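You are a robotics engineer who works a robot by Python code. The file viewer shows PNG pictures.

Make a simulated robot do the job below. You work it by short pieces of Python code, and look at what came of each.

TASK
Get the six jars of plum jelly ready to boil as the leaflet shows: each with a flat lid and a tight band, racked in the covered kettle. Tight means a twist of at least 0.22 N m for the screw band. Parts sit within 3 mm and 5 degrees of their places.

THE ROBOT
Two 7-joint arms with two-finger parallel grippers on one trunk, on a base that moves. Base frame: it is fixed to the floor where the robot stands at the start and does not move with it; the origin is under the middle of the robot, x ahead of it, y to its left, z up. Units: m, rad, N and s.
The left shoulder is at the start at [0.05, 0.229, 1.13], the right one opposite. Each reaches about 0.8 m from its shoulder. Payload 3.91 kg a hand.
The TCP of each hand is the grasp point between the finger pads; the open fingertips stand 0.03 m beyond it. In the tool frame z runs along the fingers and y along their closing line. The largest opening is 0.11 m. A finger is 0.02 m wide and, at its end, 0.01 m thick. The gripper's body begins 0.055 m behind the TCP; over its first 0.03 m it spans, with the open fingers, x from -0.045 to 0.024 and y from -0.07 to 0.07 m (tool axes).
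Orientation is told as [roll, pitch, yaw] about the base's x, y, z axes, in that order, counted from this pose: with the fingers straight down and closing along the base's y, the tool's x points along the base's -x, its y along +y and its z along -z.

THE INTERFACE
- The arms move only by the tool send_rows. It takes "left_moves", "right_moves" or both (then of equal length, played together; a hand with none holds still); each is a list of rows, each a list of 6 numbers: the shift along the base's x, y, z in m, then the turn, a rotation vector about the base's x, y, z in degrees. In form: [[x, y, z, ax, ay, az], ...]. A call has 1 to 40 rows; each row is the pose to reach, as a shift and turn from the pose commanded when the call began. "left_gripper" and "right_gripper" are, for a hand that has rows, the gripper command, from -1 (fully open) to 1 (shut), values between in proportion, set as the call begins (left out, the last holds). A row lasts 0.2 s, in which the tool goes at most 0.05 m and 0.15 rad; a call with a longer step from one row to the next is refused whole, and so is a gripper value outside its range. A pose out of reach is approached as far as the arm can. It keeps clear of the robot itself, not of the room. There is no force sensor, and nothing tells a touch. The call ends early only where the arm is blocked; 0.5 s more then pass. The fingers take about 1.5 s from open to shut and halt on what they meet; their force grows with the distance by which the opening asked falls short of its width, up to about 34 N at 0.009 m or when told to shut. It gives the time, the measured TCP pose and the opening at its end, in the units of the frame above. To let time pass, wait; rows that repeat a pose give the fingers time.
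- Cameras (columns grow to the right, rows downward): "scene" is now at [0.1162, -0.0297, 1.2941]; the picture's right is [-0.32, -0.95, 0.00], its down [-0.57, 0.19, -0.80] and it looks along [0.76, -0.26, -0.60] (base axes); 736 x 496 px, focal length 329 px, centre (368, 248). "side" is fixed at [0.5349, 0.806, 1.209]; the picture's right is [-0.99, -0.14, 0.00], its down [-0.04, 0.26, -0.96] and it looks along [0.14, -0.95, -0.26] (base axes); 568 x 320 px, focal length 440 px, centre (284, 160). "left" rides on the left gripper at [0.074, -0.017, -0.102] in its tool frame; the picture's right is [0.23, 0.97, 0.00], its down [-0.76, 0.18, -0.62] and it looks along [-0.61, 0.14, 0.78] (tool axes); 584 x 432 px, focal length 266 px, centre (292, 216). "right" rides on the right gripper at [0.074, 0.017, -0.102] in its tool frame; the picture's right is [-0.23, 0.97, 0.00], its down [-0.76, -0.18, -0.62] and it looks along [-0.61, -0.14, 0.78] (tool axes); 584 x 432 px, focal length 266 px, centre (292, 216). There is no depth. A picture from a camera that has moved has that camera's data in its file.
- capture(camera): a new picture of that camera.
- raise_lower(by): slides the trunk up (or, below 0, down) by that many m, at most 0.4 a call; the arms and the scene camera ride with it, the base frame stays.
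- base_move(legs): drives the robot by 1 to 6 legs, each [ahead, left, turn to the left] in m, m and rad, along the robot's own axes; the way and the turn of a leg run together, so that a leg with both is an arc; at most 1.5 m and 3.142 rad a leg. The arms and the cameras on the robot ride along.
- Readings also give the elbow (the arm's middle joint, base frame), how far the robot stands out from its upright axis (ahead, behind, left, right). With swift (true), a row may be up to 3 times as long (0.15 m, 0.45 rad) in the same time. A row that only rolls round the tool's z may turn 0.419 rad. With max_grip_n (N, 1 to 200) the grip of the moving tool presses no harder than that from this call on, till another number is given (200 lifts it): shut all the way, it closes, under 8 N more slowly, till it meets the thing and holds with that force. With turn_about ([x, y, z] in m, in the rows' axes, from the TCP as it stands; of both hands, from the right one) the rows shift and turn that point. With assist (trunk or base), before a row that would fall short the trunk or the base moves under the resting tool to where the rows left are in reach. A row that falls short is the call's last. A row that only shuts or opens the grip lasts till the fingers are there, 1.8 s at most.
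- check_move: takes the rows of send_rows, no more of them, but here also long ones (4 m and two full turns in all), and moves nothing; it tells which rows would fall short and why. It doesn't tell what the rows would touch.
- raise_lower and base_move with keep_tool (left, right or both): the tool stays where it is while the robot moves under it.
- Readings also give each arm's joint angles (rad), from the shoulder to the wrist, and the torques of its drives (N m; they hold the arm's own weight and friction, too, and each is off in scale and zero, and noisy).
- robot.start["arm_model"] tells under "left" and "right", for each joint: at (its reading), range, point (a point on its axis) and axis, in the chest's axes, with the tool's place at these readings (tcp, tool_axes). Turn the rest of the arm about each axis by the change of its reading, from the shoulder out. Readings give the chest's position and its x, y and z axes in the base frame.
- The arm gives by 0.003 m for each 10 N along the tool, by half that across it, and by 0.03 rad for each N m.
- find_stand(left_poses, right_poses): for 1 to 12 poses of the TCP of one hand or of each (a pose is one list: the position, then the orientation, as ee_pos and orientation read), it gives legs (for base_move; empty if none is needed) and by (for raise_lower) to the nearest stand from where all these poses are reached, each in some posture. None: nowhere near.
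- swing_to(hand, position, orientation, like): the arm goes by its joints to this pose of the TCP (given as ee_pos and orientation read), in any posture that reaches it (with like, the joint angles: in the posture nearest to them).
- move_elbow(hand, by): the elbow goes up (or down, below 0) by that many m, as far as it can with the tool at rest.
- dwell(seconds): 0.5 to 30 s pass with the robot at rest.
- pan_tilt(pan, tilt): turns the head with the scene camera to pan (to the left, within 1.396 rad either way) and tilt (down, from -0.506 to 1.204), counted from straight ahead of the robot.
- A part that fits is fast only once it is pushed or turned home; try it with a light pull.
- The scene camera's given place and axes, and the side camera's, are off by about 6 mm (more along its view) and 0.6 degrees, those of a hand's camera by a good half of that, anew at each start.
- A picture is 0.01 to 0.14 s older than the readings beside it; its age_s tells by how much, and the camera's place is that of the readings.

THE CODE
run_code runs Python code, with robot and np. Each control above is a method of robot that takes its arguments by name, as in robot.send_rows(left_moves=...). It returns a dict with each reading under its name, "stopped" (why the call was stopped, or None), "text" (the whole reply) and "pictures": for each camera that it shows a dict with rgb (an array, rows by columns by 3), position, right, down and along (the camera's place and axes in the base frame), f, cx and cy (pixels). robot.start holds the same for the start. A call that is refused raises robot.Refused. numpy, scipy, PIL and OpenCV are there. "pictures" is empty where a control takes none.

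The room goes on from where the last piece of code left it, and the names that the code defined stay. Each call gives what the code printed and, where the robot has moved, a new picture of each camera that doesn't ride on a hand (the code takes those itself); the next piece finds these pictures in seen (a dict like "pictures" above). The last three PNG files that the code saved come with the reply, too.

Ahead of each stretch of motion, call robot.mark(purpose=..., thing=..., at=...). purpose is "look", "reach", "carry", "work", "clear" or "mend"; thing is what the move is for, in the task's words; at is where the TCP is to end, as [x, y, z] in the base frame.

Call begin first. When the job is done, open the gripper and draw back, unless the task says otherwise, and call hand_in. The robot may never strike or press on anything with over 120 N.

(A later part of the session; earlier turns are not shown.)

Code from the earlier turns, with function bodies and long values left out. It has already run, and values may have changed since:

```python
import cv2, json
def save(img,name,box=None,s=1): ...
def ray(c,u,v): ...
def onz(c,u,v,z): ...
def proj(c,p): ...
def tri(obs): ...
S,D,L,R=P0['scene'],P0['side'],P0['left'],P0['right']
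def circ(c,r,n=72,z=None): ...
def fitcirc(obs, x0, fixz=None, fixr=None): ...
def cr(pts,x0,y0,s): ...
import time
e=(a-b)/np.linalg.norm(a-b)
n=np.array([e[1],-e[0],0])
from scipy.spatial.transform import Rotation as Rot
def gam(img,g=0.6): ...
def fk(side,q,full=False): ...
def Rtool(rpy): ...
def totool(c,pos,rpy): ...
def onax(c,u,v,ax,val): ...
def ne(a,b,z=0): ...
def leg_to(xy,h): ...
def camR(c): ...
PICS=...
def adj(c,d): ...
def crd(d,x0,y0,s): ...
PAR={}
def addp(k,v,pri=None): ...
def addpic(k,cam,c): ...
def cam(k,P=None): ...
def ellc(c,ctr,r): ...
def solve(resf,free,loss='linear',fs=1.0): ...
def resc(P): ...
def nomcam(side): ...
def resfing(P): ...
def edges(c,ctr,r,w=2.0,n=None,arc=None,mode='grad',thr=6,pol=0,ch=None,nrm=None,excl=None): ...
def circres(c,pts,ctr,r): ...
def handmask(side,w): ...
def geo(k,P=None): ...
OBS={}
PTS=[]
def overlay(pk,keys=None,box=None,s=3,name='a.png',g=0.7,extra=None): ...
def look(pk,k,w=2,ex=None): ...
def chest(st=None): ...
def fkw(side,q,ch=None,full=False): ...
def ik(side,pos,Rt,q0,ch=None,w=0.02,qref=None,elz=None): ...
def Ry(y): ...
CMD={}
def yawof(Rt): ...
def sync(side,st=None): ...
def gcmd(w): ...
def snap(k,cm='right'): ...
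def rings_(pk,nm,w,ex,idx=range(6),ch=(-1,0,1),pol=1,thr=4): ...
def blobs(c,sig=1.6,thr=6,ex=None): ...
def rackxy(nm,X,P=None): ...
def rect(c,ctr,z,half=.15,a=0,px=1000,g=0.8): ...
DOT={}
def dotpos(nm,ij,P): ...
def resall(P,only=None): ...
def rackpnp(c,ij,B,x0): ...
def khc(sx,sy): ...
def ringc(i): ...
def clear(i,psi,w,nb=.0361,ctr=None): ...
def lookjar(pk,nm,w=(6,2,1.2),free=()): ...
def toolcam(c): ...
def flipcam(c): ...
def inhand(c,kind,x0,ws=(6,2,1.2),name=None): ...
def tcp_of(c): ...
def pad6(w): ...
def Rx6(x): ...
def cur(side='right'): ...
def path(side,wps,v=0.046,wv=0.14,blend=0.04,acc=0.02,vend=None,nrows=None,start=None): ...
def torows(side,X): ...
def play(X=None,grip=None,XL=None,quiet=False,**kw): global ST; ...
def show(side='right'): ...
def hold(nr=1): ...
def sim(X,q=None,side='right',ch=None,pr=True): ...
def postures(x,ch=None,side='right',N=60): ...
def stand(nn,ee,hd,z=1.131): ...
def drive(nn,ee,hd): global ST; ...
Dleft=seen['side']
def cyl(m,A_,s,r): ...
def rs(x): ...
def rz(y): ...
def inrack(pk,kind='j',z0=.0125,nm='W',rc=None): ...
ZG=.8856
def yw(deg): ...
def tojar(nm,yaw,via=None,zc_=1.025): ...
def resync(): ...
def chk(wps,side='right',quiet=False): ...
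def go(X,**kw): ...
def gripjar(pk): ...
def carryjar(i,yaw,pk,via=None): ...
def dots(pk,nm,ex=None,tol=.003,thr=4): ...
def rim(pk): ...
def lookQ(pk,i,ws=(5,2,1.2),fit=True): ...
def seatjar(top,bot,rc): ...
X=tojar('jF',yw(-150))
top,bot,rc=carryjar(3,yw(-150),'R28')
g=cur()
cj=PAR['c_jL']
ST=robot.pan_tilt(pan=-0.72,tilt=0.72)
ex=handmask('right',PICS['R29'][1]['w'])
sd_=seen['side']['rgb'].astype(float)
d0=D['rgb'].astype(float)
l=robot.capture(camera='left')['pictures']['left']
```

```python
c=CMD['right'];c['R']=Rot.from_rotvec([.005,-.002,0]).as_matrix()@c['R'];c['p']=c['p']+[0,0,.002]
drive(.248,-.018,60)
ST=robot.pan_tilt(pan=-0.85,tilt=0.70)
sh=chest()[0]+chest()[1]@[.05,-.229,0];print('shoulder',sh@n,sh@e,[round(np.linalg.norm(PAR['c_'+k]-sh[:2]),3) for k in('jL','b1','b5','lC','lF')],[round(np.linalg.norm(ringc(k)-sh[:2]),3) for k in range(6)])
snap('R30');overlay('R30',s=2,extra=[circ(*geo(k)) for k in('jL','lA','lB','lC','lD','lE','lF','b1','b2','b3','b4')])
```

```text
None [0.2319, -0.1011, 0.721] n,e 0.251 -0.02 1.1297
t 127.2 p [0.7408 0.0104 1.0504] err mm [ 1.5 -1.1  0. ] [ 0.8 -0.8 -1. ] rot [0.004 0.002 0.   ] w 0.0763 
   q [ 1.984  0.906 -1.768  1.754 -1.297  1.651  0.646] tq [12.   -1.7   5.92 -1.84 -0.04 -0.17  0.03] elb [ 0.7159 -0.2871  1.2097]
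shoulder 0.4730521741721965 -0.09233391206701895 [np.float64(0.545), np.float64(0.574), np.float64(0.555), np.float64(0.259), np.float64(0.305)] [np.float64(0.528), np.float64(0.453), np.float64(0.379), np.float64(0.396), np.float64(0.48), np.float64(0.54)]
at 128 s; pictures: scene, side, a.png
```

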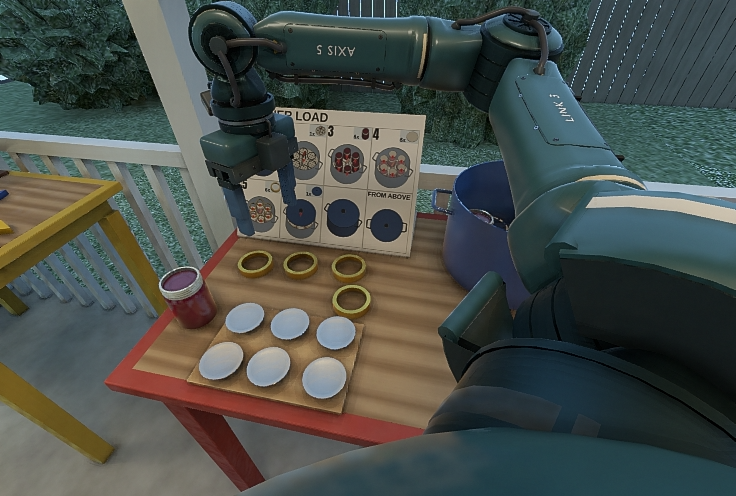

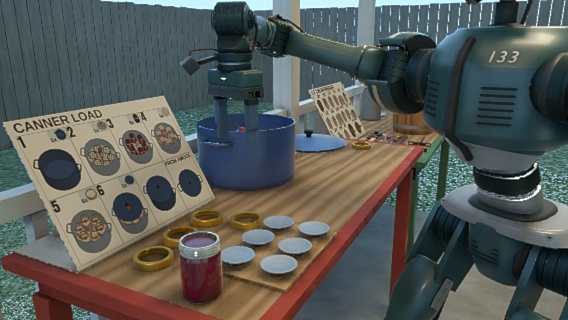

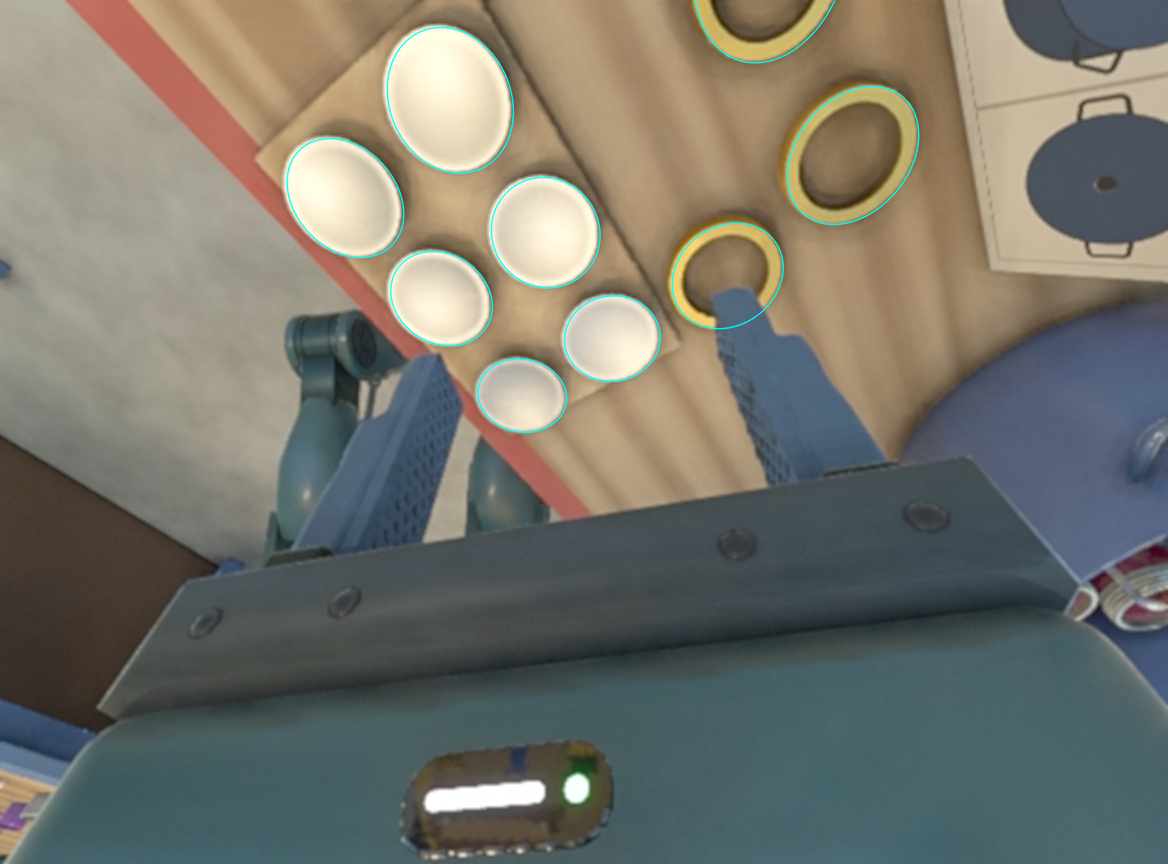

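```python
for nm,a,b in[('TL',(112+42/7,122+57/7),(3.5,122)),('TR',(112+1375/7,122+37/7),(164,95.5)),('BL',(112+147/7,122+1000/7),(78,273)),('BR',(112+1410/7,122+968/7),(215,197.5))]:
    p,_=tri([(cam('S3'),*a),(cam('D'),*b)]);print(nm,round(p@n,3),round(p@e,3),round(p[2],3))
cj=PAR['c_jL'];robot.mark(purpose='reach',thing='jar of plum jelly (far left)',at=[float(cj[0]),float(cj[1]),ZG])
X=path('right',[[cj[0]-.005,cj[1]-.02,.99,-2.4],[*cj,.95,-2.45],[*cj,ZG,-2.45]],v=.044,blend=[.05,.02],acc=.014,vend=.008);sim(X)
go(X,grip=gcmd(.080))
gripjar('R31')
top,bot,rc=carryjar(0,yw(-150),'R32',via=[[.74,.05,1.05,-2.55],[.78,-.24,1.078,-2.8]])
```

```text
TL 1.045 0.467 1.065
TR 1.044 0.049 1.065
BL 0.897 0.47 0.802
BR 0.896 0.05 0.806
q [ 1.6108  0.3184 -1.854   1.0503 -1.4002  1.3562  0.7343] err 0.0 min elbow z 1.136 elb [ 0.697  -0.1002  1.1361]
t 131.5 p [0.7591 0.1873 0.8861] err mm [ 0.2 -0.5  0.5] [ 0.7 -0.7 -0.7] rot [-0.     0.004 -0.001] w 0.0802 
   q [ 1.597  0.323 -1.829  1.047 -1.417  1.368  0.733] tq [17.59 -0.42  4.95 -1.65 -0.07 -0.06  0.08] elb [ 0.7001 -0.0971  1.1312]
jar in hand frame [-0.0014 -0.0009  0.0127] 0.1 73
t 132.4 p [0.7593 0.1885 0.8856] err mm [ 0.  -0.7  0. ] [ 0.4 -0.9 -0.4] rot [-0.     0.004 -0.002] w 0.0671 
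   q [ 1.597  0.318 -1.829  1.04  -1.417  1.37   0.731] tq [17.68 -0.31  4.88 -1.8  -0.13 -0.02  0.12] elb [ 0.696  -0.0995  1.1342]
28
right hand would fall short: row 17 (row 17: joint 6 at its end (1 is at the shoulder); short by 0.038 m and 0.017 rad; another posture of the arm reaches the last pose; with assist the robot looks for a place from which the rows are in reach)
Traceback (most recent call last):
  File "code64", line 8, in <module>
    top,bot,rc=carryjar(0,yw(-150),'R32',via=[[.74,.05,1.05,-2.55],[.78,-.24,1.078,-2.8]])
               ~~~~~~~~^^^^^^^^^^^^^^^^^^^^^^^^^^^^^^^^^^^^^^^^^^^^^^^^^^^^^^^^^^^^^^^^^^^
  File "code56", line 22, in carryjar
    go(X);assert ST['right_width']>.06,'jar lost'
    ~~^^^
  File "code55", line 12, in go
    assert chk(X,quiet=True),'not in reach'
           ~~~^^^^^^^^^^^^^^
AssertionError: not in reach
at 132 s; pictures: scene, side
```

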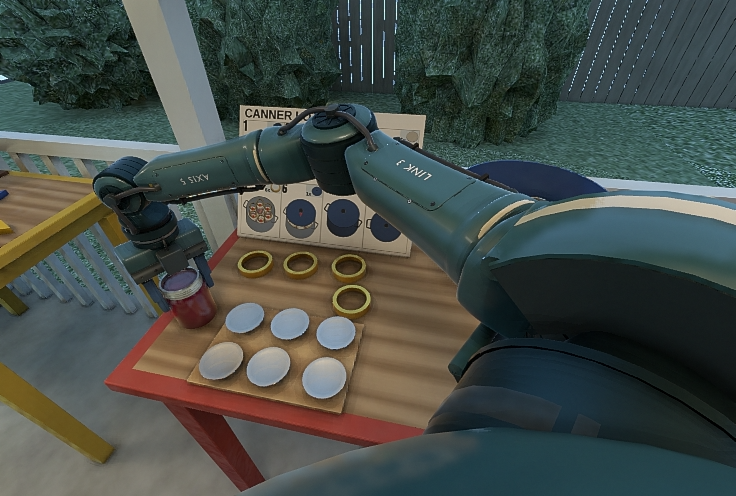

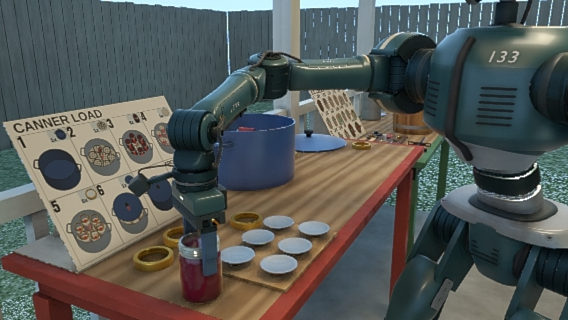

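```python
g=cur();rc=ringc(0)
def jarpath(dz,start=None):
    return path('right',[[g[0],g[1]-.01,.98+dz,g[3]],[.74,.02,1.03+dz,-2.55],[.79,-.24,1.072+dz,-2.8],[*rc,1.072+dz,yw(-150)],[*rc,.94+dz,yw(-150)]],v=.038,blend=[.04,.06,.06,.04],acc=.011,vend=.008,start=start)
for dz in(0,-.04):
    X=jarpath(dz);print(dz,len(X));chk(X);sim(X)
for i,d_ in((3,-150),(2,-210),(5,-210)):
    rc_=ringc(i);X=path('right',[[*PAR['c_lE'],.87-.04,-2.6],[.74,-.2,1.02-.04,-2.8],[*rc_,1.02-.04,yw(d_)],[*rc_,.93-.04,yw(d_)],[*rc_,1.02-.04,yw(d_)],[.72,-.2,1.0-.04,-2.8],[*PAR['c_lC'],.85-.04,-2.8]],v=.12,wv=.3,acc=.1);chk(X)
```

```text
0 27
every row is in reach
q [ 1.1852  1.691  -1.2553  1.1876 -1.5034  1.525   0.0184] err 0.0 min elbow z 1.136 elb [ 0.6119 -0.4815  1.1423]
-0.04 26
every row is in reach
q [ 1.906   1.6851 -1.9839  1.1779 -1.5748  1.4826  0.017 ] err 0.0 min elbow z 1.116 elb [ 0.6128 -0.4808  1.1165]
every row is in reach
every row is in reach
every row is in reach
at 132 s; pictures: scene, side
```

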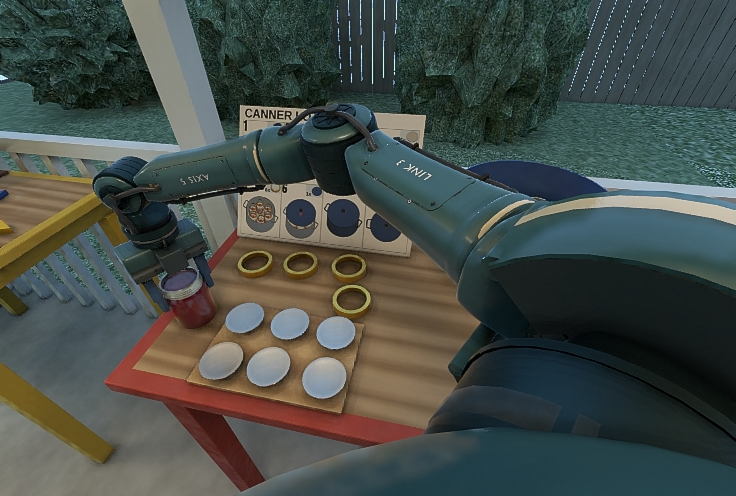

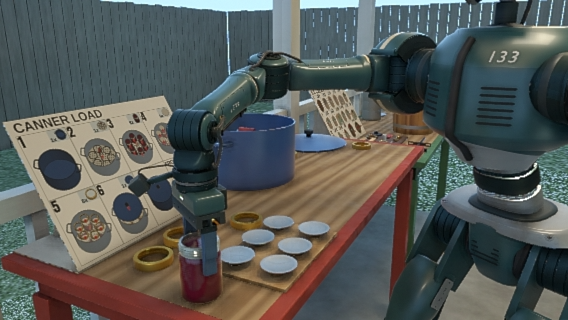

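```python
robot.mark(purpose='carry',thing='jar into the rack',at=[float(rc[0]),float(rc[1]),.893])
z0=ST['chest position'][2];ST=robot.raise_lower(by=.04);print(ST['stopped'],ST['chest position'],z0)
for c in CMD.values(): c['p']=c['p']+[0,0,.04]
show()
g=cur();X=jarpath(0);go(X);assert ST['right_width']>.06
snap('R32');top,bot=inrack('R32',rc=rc);rim('R32')
overlay('R32',s=2,extra=[circ(*geo((('W',k),'ring'))) for k in range(6)]+[circ(bot,.0335)])
```

```text
None [0.2298, -0.098, 1.1676] 1.1297
t 133.5 p [0.7602 0.1901 0.924 ] err mm [ 0.9  0.9 -1.6] [ 0.1 -0.1 -0.5] rot [-0.003  0.004 -0.002] w 0.0671 
   q [ 1.618  0.311 -1.866  1.035 -1.382  1.358  0.726] tq [20.4   0.41  6.28 -1.95 -0.01  0.04  0.03] elb [ 0.6957 -0.0985  1.1739]
t 139.1 p [ 0.9082 -0.4349  0.942 ] err mm [-0.6  0.5  2. ] [-0.7 -0.1  1.2] rot [ 0.002  0.005 -0.002] w 0.0671 
   q [ 1.805  1.679 -1.885  1.173 -1.559  1.491  0.016] tq [ 5.14 -3.5   6.72 -0.67 -0.06 -0.12  0.04] elb [ 0.6132 -0.4821  1.1561]
inhand [-0.0011  0.0001  0.0124] 0.1 dots 6 top-ring [0.2152 0.3902] bot-ring [-0.1974  0.4524] z 0.8592 tcp-cmd [-0.9686  0.2964  2.8567] [-0.0002  0.0003 -0.0005 -0.0001 -0.0001  0.0001]
at 139 s; pictures: scene, side, a.png
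```

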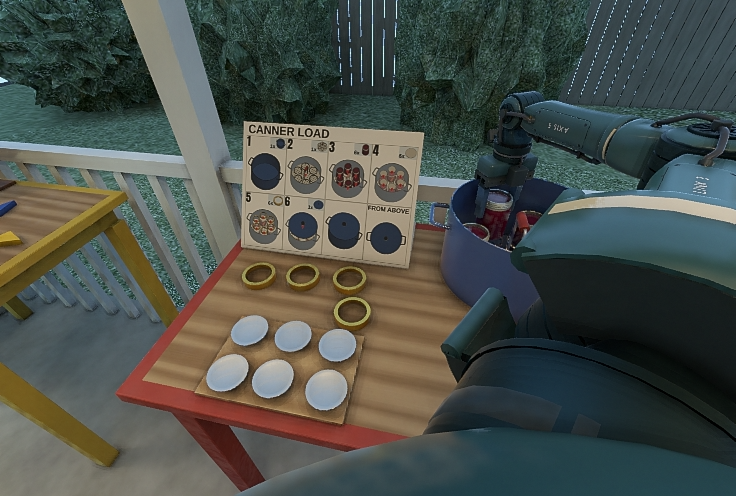

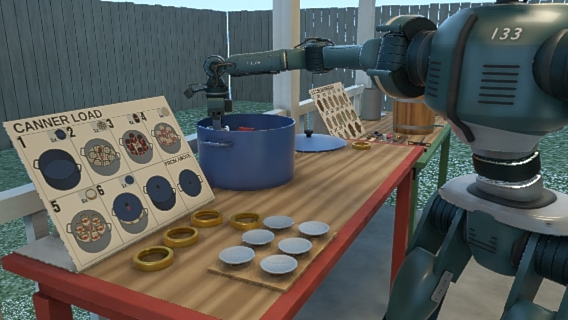

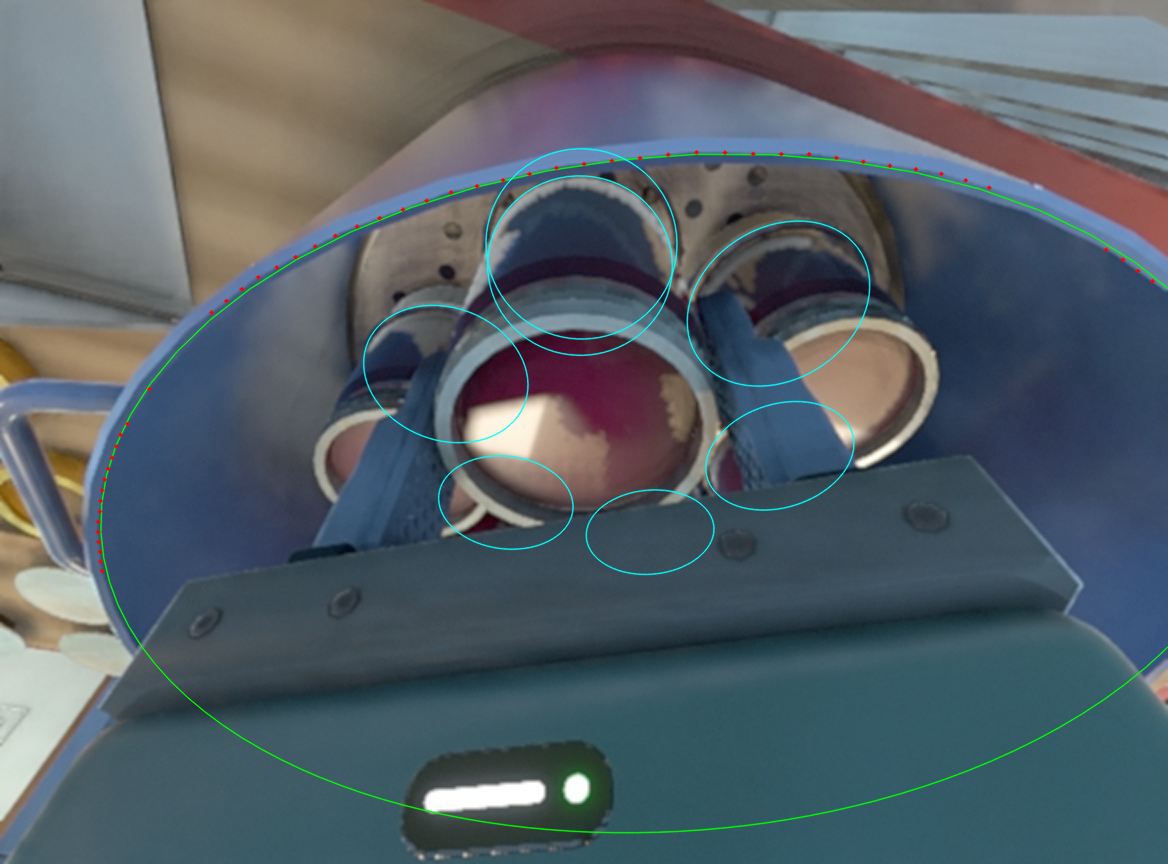

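```python
top,bot=inrack('R32',rc=rc)
seatjar(top,bot,rc)
g=cur();go(path('right',[[g[0],g[1],1.02,g[3]],[.80,-.425,1.06,g[3]+.15]],blend=.035,acc=.016))
snap('R33');ex=handmask('right',ST['right_width']);print(dots('R33','W',ex),rim('R33'))
solve(lambda P:resall(P,['R33']),['p_R33'],loss='c')
for i in range(6):
    try: lookQ('R33',i)
    except Exception as er_: print(i,er_)
overlay('R33',s=2)
save(gam(robot.capture(camera='side')['pictures']['side']['rgb'],.8),'b.png',(200,200,340,295),10)
```

```text
inhand [-0.0011  0.0001  0.0124] 0.1 dots 6 top-ring [0.0165 0.2784] bot-ring [-0.3606  0.3453] z 0.8591 tcp-cmd [-1.1627  0.1853  2.6707] [-0.      0.0004 -0.0003  0.0003 -0.0001  0.0001]
t 140.7 p [ 0.9097 -0.4359  0.8941] err mm [ 0.9 -0.3  5. ] [ 0.3 -0.1  3.2] rot [ 0.002  0.001 -0.001] w 0.0671 
   q [ 1.705  1.637 -1.99   1.129 -1.452  1.314 -0.007] tq [ 3.02 -1.91  4.07 -1.76 -0.12 -0.32  0.01] elb [ 0.6241 -0.4756  1.1584]
t 143.3 p [ 0.7981 -0.4253  1.0598] err mm [-1.9 -0.3 -0.2] [-1.1  0.4 -2.2] rot [-0.003  0.003  0.002] w 0.0763 
   q [ 1.803  1.976 -1.445  1.707 -1.62   1.923  0.08 ] tq [ 0.95 -2.88  5.61 -0.52  0.    0.02  0.02] elb [ 0.5347 -0.5272  1.1499]
21 97
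Q0 off ring mm [0. 0.] 0
Q1 off ring mm [1.8164 0.8502] 56
Q2 off ring mm [0.1068 1.5196] 56
Q3 off ring mm [0.8371 0.4664] 49
Q4 off ring mm [0.543  1.4887] 51
Q5 off ring mm [0.3215 1.278 ] 49
at 143 s; pictures: scene, side, a.png, b.png
```

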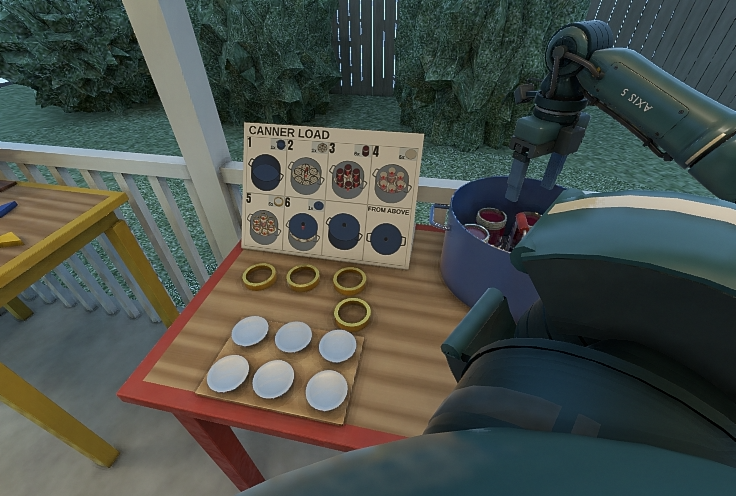

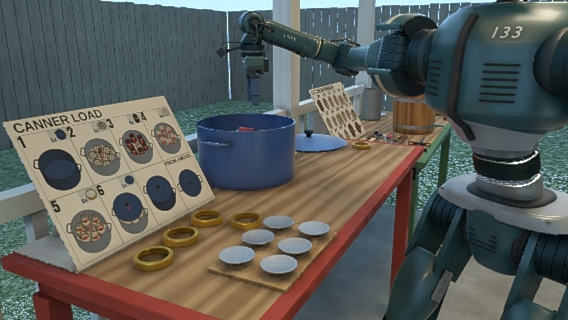

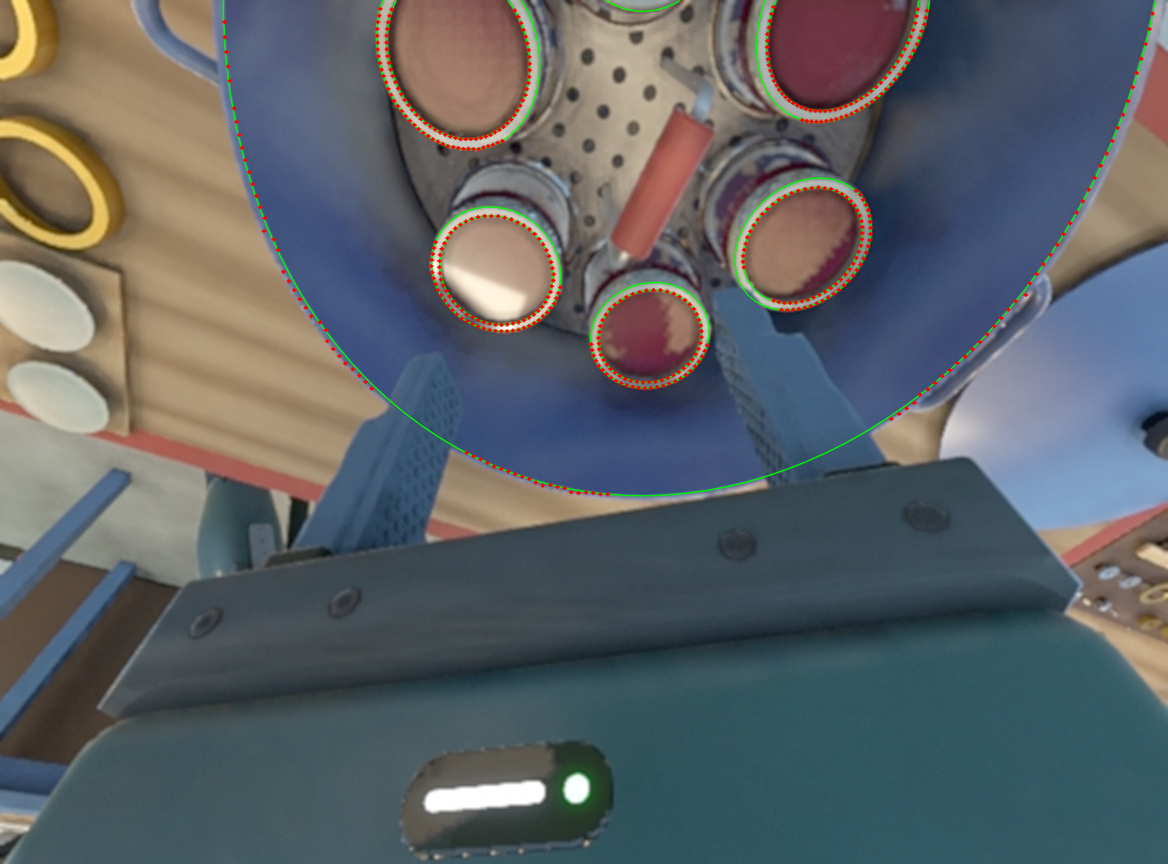

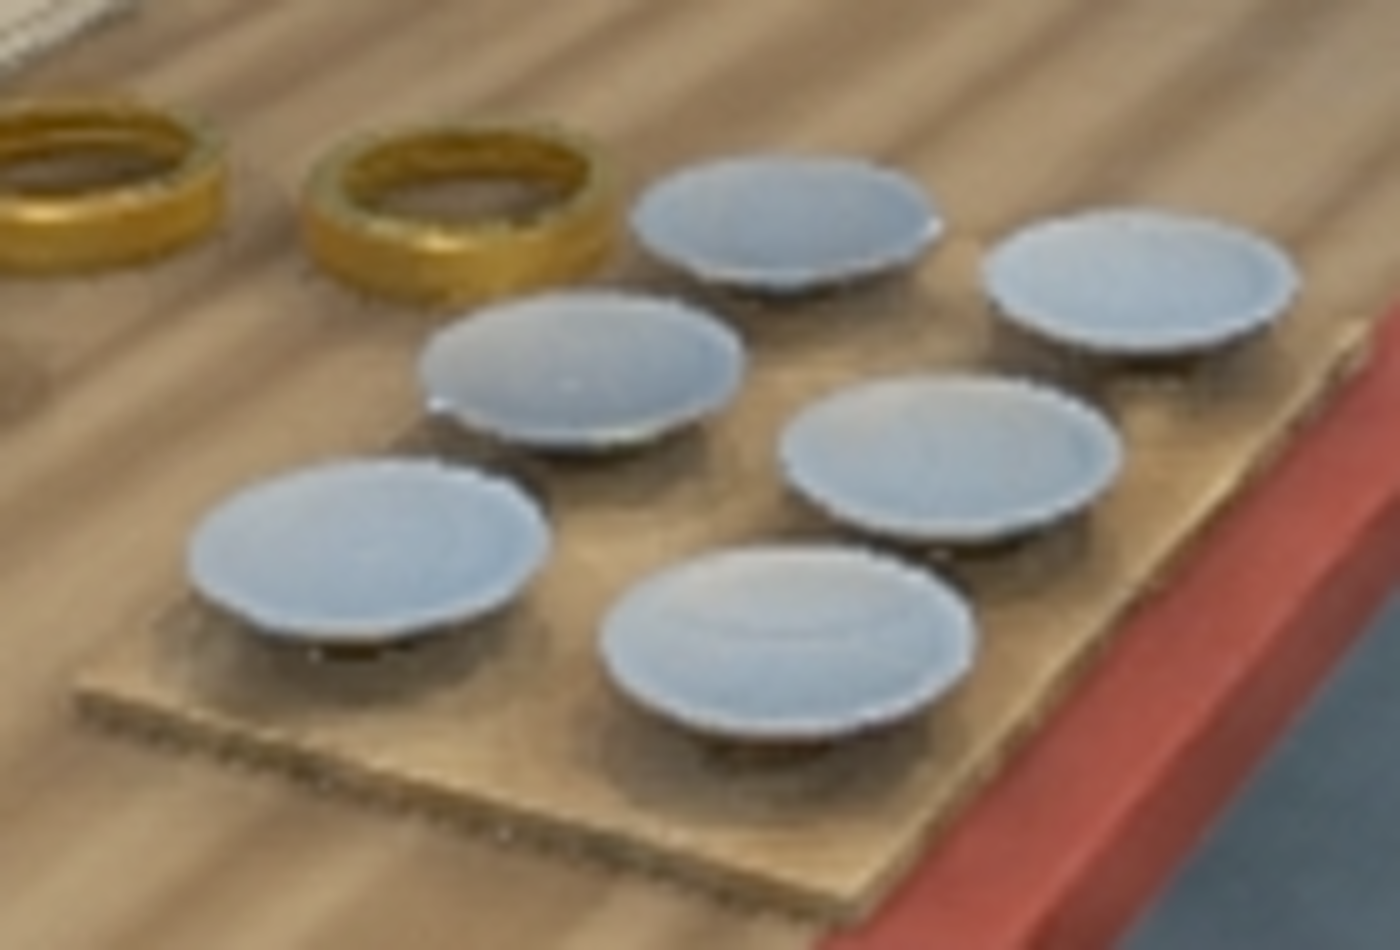

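```python
ex=handmask('right',PICS['R30'][1]['w'])
for k in('lA','lB','lC','lD','lE','lF','b2','b3','b4'):
    look('R30',k,1.5,ex)
    if k[0]=='b': look('R30',(k,'bi'),1.5,ex)
for i in(2,3,4): lookQ('R29',i,ws=(2,1.2),fit=False)
addp('c_X',PAR['c_W']);addp('a_X',PAR['a_W']);addp('z_X',PAR['z_W'])
for pk in('R26','R28','R29','R32','R33'): DOT[(pk,'X')]=DOT.pop((pk,'W'))
# solve only what these pictures touch, to keep it quick
def used():
    pk={k[0] for k in OBS}|{k[0] for k in DOT}|{p[0] for p in PTS}
    return [k for k in PAR if not(k.startswith('p_') and k[2:] not in pk) and k not in('c_b6','c_Q0')]
t0=time.time();sd,rr=solve(resall,used(),loss='c');print(time.time()-t0)
for k in ['c_K','c_W','c_X','a_W','a_X','z_W','z_X','z_Q','z_l','r_l','z_b','r_b','r_bi','m_right','f_z']:print(k,PAR[k],sd[k])
for i in range(1,6): print(i,(PAR['c_Q%d'%i]-ringc(i))*1e3)
print('board corner',tri([(cam('R30'),255/2,160/2),(cam('S2'),220/3,110+931/3),(cam('D'),200+850/10,200+905/10)]))
print('board corner',tri([(cam('R30'),681/2,346/2),(cam('S2'),803/3,110+660/3),(cam('R2'),633/2,361/2)]))
```

```text
Q2 off ring mm [0.1068 1.5196] 24
Q3 off ring mm [0.8371 0.4664] 28
Q4 off ring mm [0.543  1.4887] 26
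142.83767557144165
c_K [ 0.8264 -0.4531] [0.0003 0.0003]
c_W [ 0.8244 -0.4524] [0.0003 0.0003]
c_X [ 0.8245 -0.4525] [0.0003 0.0003]
a_W [-0.3215] [0.0012]
a_X [-0.3202] [0.0013]
z_W [0.8074] [0.0014]
z_X [0.8076] [0.0014]
z_Q [0.906] [0.0014]
z_l [0.824] [0.0014]
r_l [0.0333] [0.0001]
z_b [0.8151] [0.0014]
r_b [0.0361] [0.0001]
r_bi [0.0284] [0.0001]
m_right [ 0.0015  0.0011 -0.0026  0.0069 -0.0016  0.0021] [0.0002 0.0008 0.0011 0.0008 0.0008 0.0007]
f_z [0.0286] [0.0013]
1 [1.6034 0.9376]
2 [-0.2165  1.4991]
3 [0.4686 0.4354]
4 [0.1671 1.1856]
5 [0.1905 0.9824]
board corner (array([0.6233, 0.1697, 0.8061]), [array([ 0.1, -0.9]), array([-0.2,  0.8]), array([ 0.1, -0.6])])
board corner (array([ 0.6929, -0.1158,  0.8072]), [array([-0.5, -0. ]), array([0.3, 0.1]), array([-0.2,  0.4])])
at 143 s; pictures: none, as the robot has not moved
```

```python
ZL=.8431
def tolid(nm,yaw,via=None):
    g=cur();cj=PAR['c_'+nm];robot.mark(purpose='reach',thing='flat lid',at=[float(cj[0]),float(cj[1]),ZL])
    wp=[]
    if g[2]<1.0: wp.append([g[0],g[1],1.025,g[3]])
    u=cj-g[:2];L_=np.linalg.norm(u);u/=L_;s=L_
    while np.linalg.norm(g[:2]+u*s-PAR['c_K'])>.215 and s>0: s-=.005
    wp+=[[*(g[:2]+u*s),1.02,g[3]+(yaw-g[3])*.65],[*cj,.895,yaw],[*cj,ZL,yaw]]
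    return path('right',wp,v=.044,blend=([.03] if g[2]<1.0 else [])+[.04,.025],acc=.014,vend=.006)
X=tolid('lF',yw(-138));print(len(X));sim(X)
go(X,grip=gcmd(.080))
c=snap('R34');x,er,npt=inhand(c,'l',[0,0,-.019],ws=(6,2,1.2),name='a.png');print(x,er,npt)
```

```text
16
q [ 1.4133  1.1279 -1.8749  2.1217 -1.8753  1.2323  1.3634] err 0.0 min elbow z 1.138 elb [ 0.7089 -0.3454  1.1383]
t 146.8 p [ 0.671  -0.0673  0.8444] err mm [ 0.3 -1.   1.3] [-1.3  0.1 -0.4] rot [-0.001 -0.001  0.   ] w 0.0802 
   q [ 1.189  1.145 -1.609  2.122 -1.916  1.33   1.33 ] tq [ 8.5   2.19  4.89  0.75 -0.11 -0.11  0.05] elb [ 0.6994 -0.3574  1.1101]
[ 0.0005 -0.0007 -0.02  ] 0.16 110
at 147 s; pictures: scene, side, a.png
```

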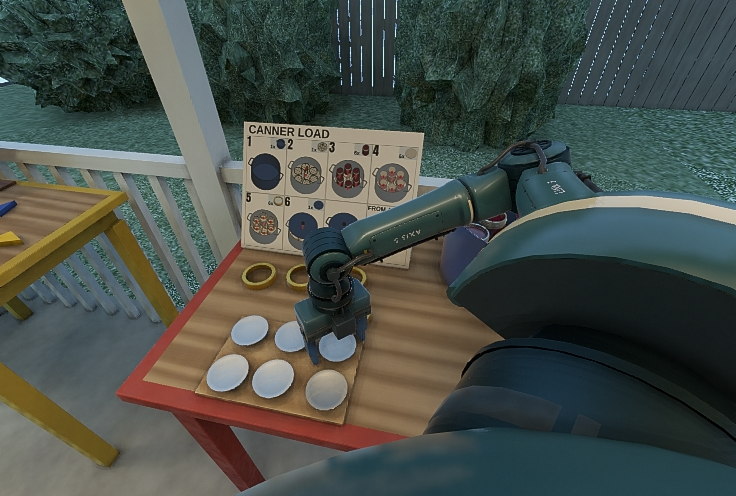

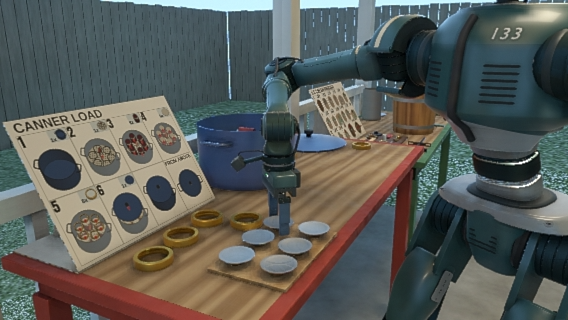

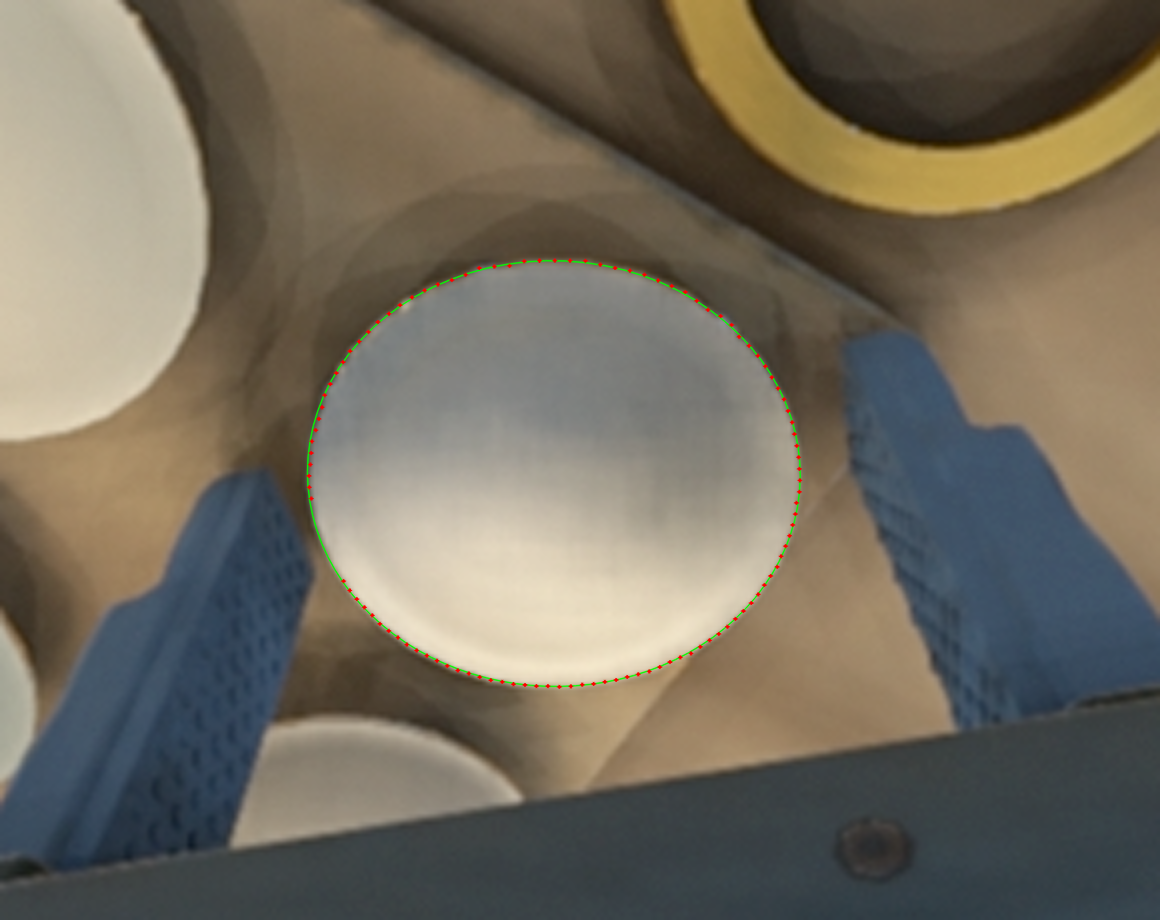

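```python
g=cur();g[2]-=.0015
play(np.array([g]),grip=1,max_grip_n=12)
if ST['right_width']>.069: play(hold(1),grip=1)
c=snap('R35');x0,er,npt=inhand(c,'l',[0,0,-.019]);print(x0,er,npt)
g=cur();g[2]+=.008
play(np.r_[path('right',[g],v=.008,acc=.008),np.tile(g,(3,1))])
c=snap('R36');x1,er,npt=inhand(c,'l',x0,name='a.png');print(x1,er,(x1-x0)*1e3)
```

```text
t 147.9 p [ 0.6706 -0.0668  0.8438] err mm [-0.1 -0.5  2.2] [-2.   0.9  1.3] rot [-0.001 -0.001  0.   ] w 0.0656 
   q [ 1.189  1.143 -1.609  2.124 -1.918  1.33   1.332] tq [ 8.81  2.49  4.98  1.25 -0.06 -0.03  0.08] elb [ 0.6985 -0.3559  1.1121]
[-0.0002 -0.0003 -0.0198] 0.15 84
t 149.0 p [ 0.6707 -0.0663  0.8509] err mm [ 0.  -0.   1.3] [-0.8  0.4  0.3] rot [-0.001 -0.001  0.   ] w 0.0651 
   q [ 1.201  1.15  -1.599  2.131 -1.901  1.346  1.326] tq [ 8.39  1.96  5.    1.04 -0.11 -0.06  0.06] elb [ 0.699  -0.3612  1.1143]
[-0.0001 -0.0003 -0.0197] 0.18 [0.0086 0.0149 0.0446]
at 149 s; pictures: scene, side, a.png
```

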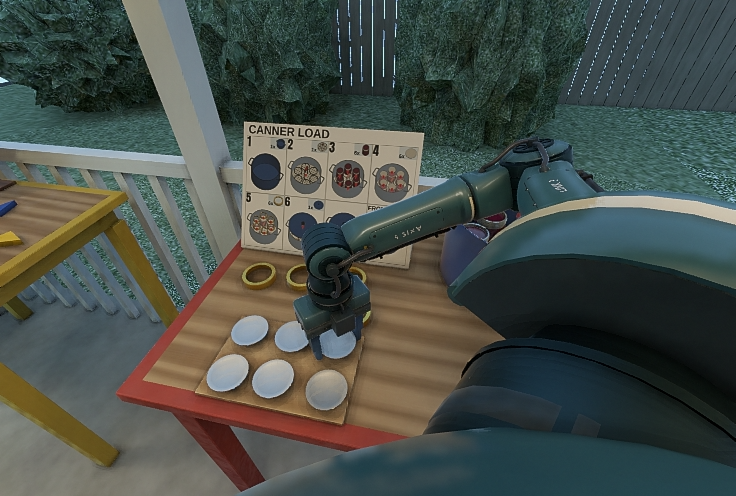

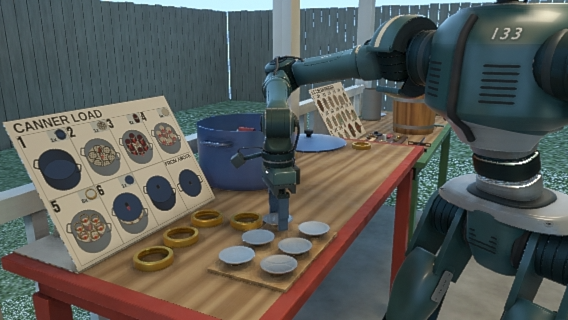

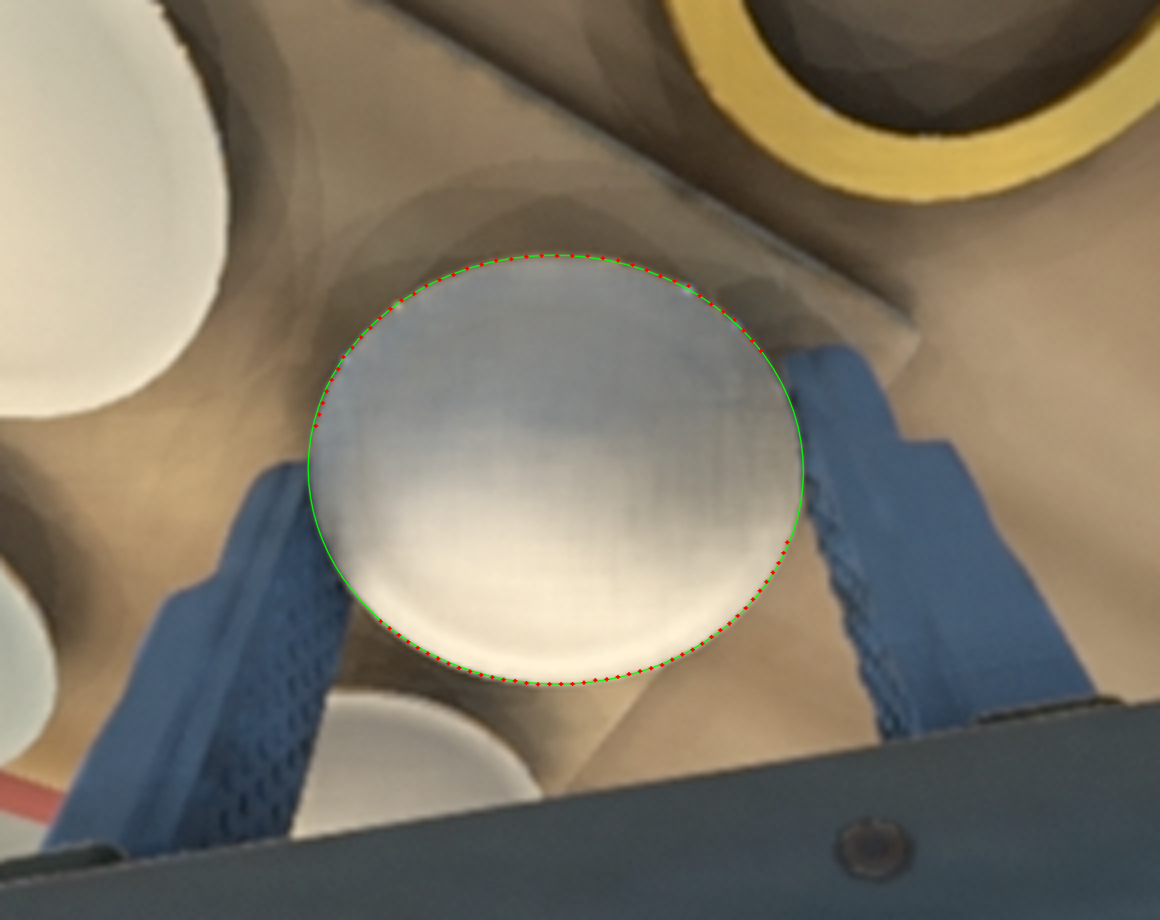

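```python
STATE={i:'j' for i in range(6)}   # j open jar, l lid on, b band on
addp('z_N',.9085);addp('z_B',.910)
def topkey(i): return {'j':('Q%d'%i,'ji'),'l':('N%d'%i,'l'),'b':('B%d'%i,'bi')}[STATE[i]]
def occl(pk,x=None,rad=.0345,h=.003):
    c=PICS[pk][1];ex=handmask('right',c['w']).astype(np.uint8);t=flipcam(c)
    if x is not None: cv2.fillConvexPoly(ex,cv2.convexHull(proj(t,np.r_[circ(x,rad),circ(x-np.array([0,0,h]),rad)]).astype(np.int32)),1)
    cc=cam(pk);a=PAR['a_X'][0];u=np.array([np.cos(a),np.sin(a),0]);v=np.array([-u[1],u[0],0]);H=np.r_[PAR['c_X'],.9415]
    for box in([(s*.028,t_*.0095,z) for s in(-1,1) for t_ in(-1,1) for z in(-.009,.009)],[(s,t_*.004,z) for s in(.026,.043) for t_ in(-1,1) for z in(-.02,.004)],[(-s,t_*.004,z) for s in(.026,.043) for t_ in(-1,1) for z in(-.02,.004)],[(s,t_*.004,z) for s in(.034,.042) for t_ in(-1,1) for z in(-.04,-.01)],[(-s,t_*.004,z) for s in(.034,.042) for t_ in(-1,1) for z in(-.04,-.01)]):
        Pp=np.array([H+u*a_+v*b_+[0,0,z] for a_,b_,z in box])
        if ((Pp-cc['position'])@cc['along']).min()>.01: cv2.fillConvexPoly(ex,cv2.convexHull(np.clip(proj(cc,Pp),-3000,3000).astype(np.int32)),1)
    # what lies outside the kettle's mouth hides or is not the load
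    R_=circ([*PAR['c_K'],PAR['z_K'][0]],.141,360);ok=(R_-cc['position'])@cc['along']>.004
    if np.hypot(*(cc['position'][:2]-PAR['c_K']))>.135:
        m=np.zeros_like(ex);cv2.fillConvexPoly(m,cv2.convexHull(np.clip(proj(cc,R_[ok]),-20000,20000).astype(np.int32)),1);ex|=(1-m)
    return cv2.dilate(ex,np.ones((3,3),np.uint8))>0
def obs_top(pk,i,w,ex):
    k=topkey(i);c=cam(pk);ctr,r_=geo(k)
    if (np.array(ctr)-c['position'])@c['along']<.05: return 0
    if STATE[i]=='l': pts=edges(c,ctr,r_,w,excl=ex,thr=3)
    else: pts=edges(c,ctr,r_,w,pol=1 if STATE[i]=='j' else 0,ch=(0,1,0) if STATE[i]=='j' else (1,0,-1),excl=ex,thr=3)
    if len(pts)<12: pts=pts[:0]
    OBS[(pk,k)]=(pts,.3*max(1,np.sqrt(len(pts)/8)));return len(pts)
def locate(pk,x=None,skip=(),free=(),rad=.0345,h=.003):
    ex=occl(pk,x,rad,h);nd=dots(pk,'X',ex);nr=rim(pk)
    for w in(3,1.5):
        nn=[obs_top(pk,i,w,ex) for i in range(6) if i not in skip]
        solve(lambda P:resall(P,[pk]),['p_'+pk]+['c_'+topkey(i)[0] for i in free if len(OBS.get((pk,topkey(i)),[[]])[0])>30],loss='c')
    t=flipcam(PICS[pk][1]);cc=cam(pk);Rt=camR(cc)@camR(t).T;p=np.array(cc['position'])-Rt@t['position']
    print('  located by dots',nd,'rim',nr,'tops',nn,'tcp-cmd',np.round((p-CMD['right']['p'])*1e3,1),'pose corr',PAR['p_'+pk]*1e3)
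    return p,Rt
def carry(i,yaw,zh,thing,tgt=None,zc_=1.025,off=(0,0)):
    tgt=PAR['c_'+topkey(i)[0]] if tgt is None else tgt;g=cur();robot.mark(purpose='carry',thing=thing,at=[float(tgt[0]),float(tgt[1]),float(zh-.012)])
    tgt=tgt-(rz(yaw)@np.r_[off[:2],0])[:2]
    u=tgt-g[:2];L_=np.linalg.norm(u);u/=L_;s=0
    while np.linalg.norm(g[:2]+u*s-PAR['c_K'])>.215 and s<L_: s+=.005
    X=path('right',[[g[0],g[1],.90,g[3]],[*(g[:2]+u*s),zc_,g[3]+(yaw-g[3])*.55],[*tgt,zc_,yaw],[*tgt,zh,yaw]],v=.042,blend=[.03,.04,.035],acc=.012,vend=.005)
    print('rows',len(X));go(X)
carry(3,yw(-150),.941,'flat lid onto its jar',off=x1)
c=snap('R37');x,er,npt=inhand(c,'l',x1);p,Rt=locate('R37',x,skip=(3,));lid=p+Rt@x;print('lid in hand',x,er,'lid-jar mm',(lid[:2]-PAR['c_Q3'])*1e3,lid[2])
overlay('R37',s=2,extra=[circ([*PAR['c_Q3'],.906],.0318),circ([*PAR['c_Q3'],.889],.032)])
```

```text
rows 19
t 153.1 p [ 0.7412 -0.4694  0.9422] err mm [0.7 0.1 1.2] [0.6 0.1 2. ] rot [-0.003 -0.001  0.007] w 0.0651 
   q [ 1.546  2.243 -1.665  1.857 -1.592  1.457  0.126] tq [-2.87  0.9   6.01 -0.65 -0.06 -0.13  0.04] elb [ 0.4537 -0.5484  1.1672]
  located by dots 9 rim 9 tops [0, 0, 106, 90, 0] tcp-cmd [0.5 1.2 1.3] pose corr [ 0.4539 -0.6245 -0.3565  1.7412  0.4484 -0.5378]
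lid in hand [-0.0002 -0.0001 -0.0194] 0.15 lid-jar mm [0.5684 0.9754] 0.9229448840526889
at 153 s; pictures: scene, side, a.png
```

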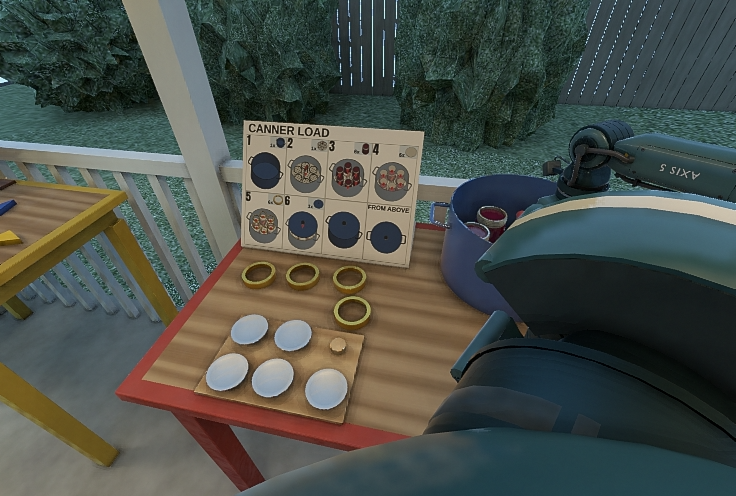

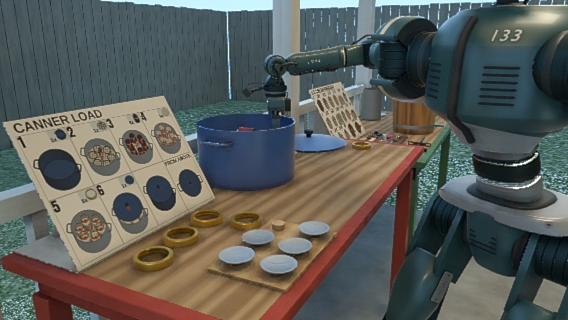

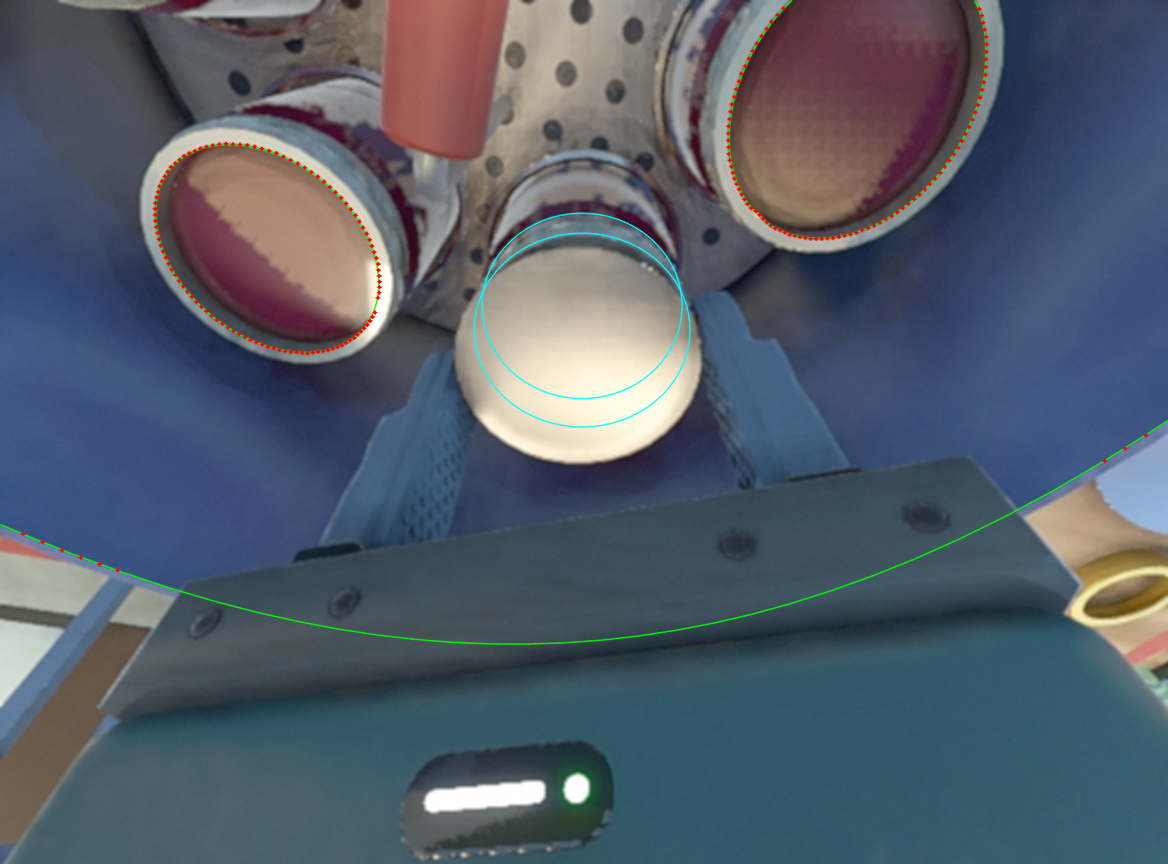

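```python
def step(pk,i,dxy,dz,x,kind='l',**kw):
    g=cur();g[:2]+=dxy;g[2]+=dz
    go(path('right',[g],v=.005,acc=.005,vend=.003),quiet=True)
    c=snap(pk);x,er,npt=inhand(c,kind,x,ws=(3,1.5));p,Rt=locate(pk,x,skip=(i,),**kw);o=p+Rt@x;d=o[:2]-PAR['c_Q%d'%i]
    print('in hand',x,er,'off jar mm',d*1e3,'z',round(o[2],4),'w',ST['right_width'],'tilt',np.round(Rt[:2,2],3));return x,o,d
x,o,d=step('R38',3,-(lid[:2]-PAR['c_Q3'])*.8,-.005,x)
```

```text
located by dots 9 rim 5 tops [0, 0, 112, 88, 0] tcp-cmd [0.3 1.  0.8] pose corr [0.3969 0.6125 0.642  0.418  0.2042 0.499 ]
in hand [-0.0001 -0.0002 -0.0195] 0.13 off jar mm [-0.1733  0.1137] z 0.9173 w 0.0651 tilt [-0.003  0.003]
at 154 s; pictures: scene, side
```

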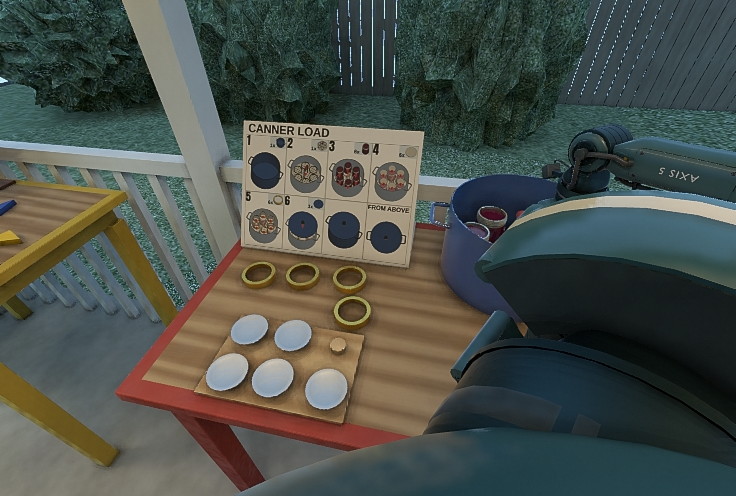

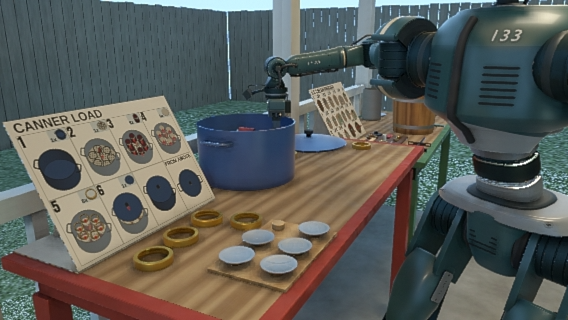

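```python
x,o,d=step('R39',3,np.zeros(2),-.0098,x);show()
overlay('R39',box=(150,60,440,290),s=4,extra=[circ([*PAR['c_Q3'],.906],.0318),circ([*PAR['c_Q3'],.889],.032)])
```

```text
located by dots 10 rim 1 tops [0, 0, 116, 88, 0] tcp-cmd [0.3 0.7 3.6] pose corr [-1.0274  0.139   0.3887  0.7227 -0.5753 -1.0946]
in hand [ 0.0003 -0.0004 -0.0199] 0.1 off jar mm [-0.5086 -0.0957] z 0.9098 w 0.0651 tilt [-0.006  0.   ]
t 155.1 p [ 0.7395 -0.4704  0.9297] err mm [-0.6 -0.1  3.5] [ 0.  -0.4  3.8] rot [-0.    -0.003  0.006] w 0.0651 
   q [ 1.545  2.241 -1.707  1.848 -1.599  1.414  0.119] tq [-2.86 -0.29  3.36 -0.56 -0.1  -0.29  0.12] elb [ 0.4514 -0.5471  1.1655]
at 155 s; pictures: scene, side, a.png
```

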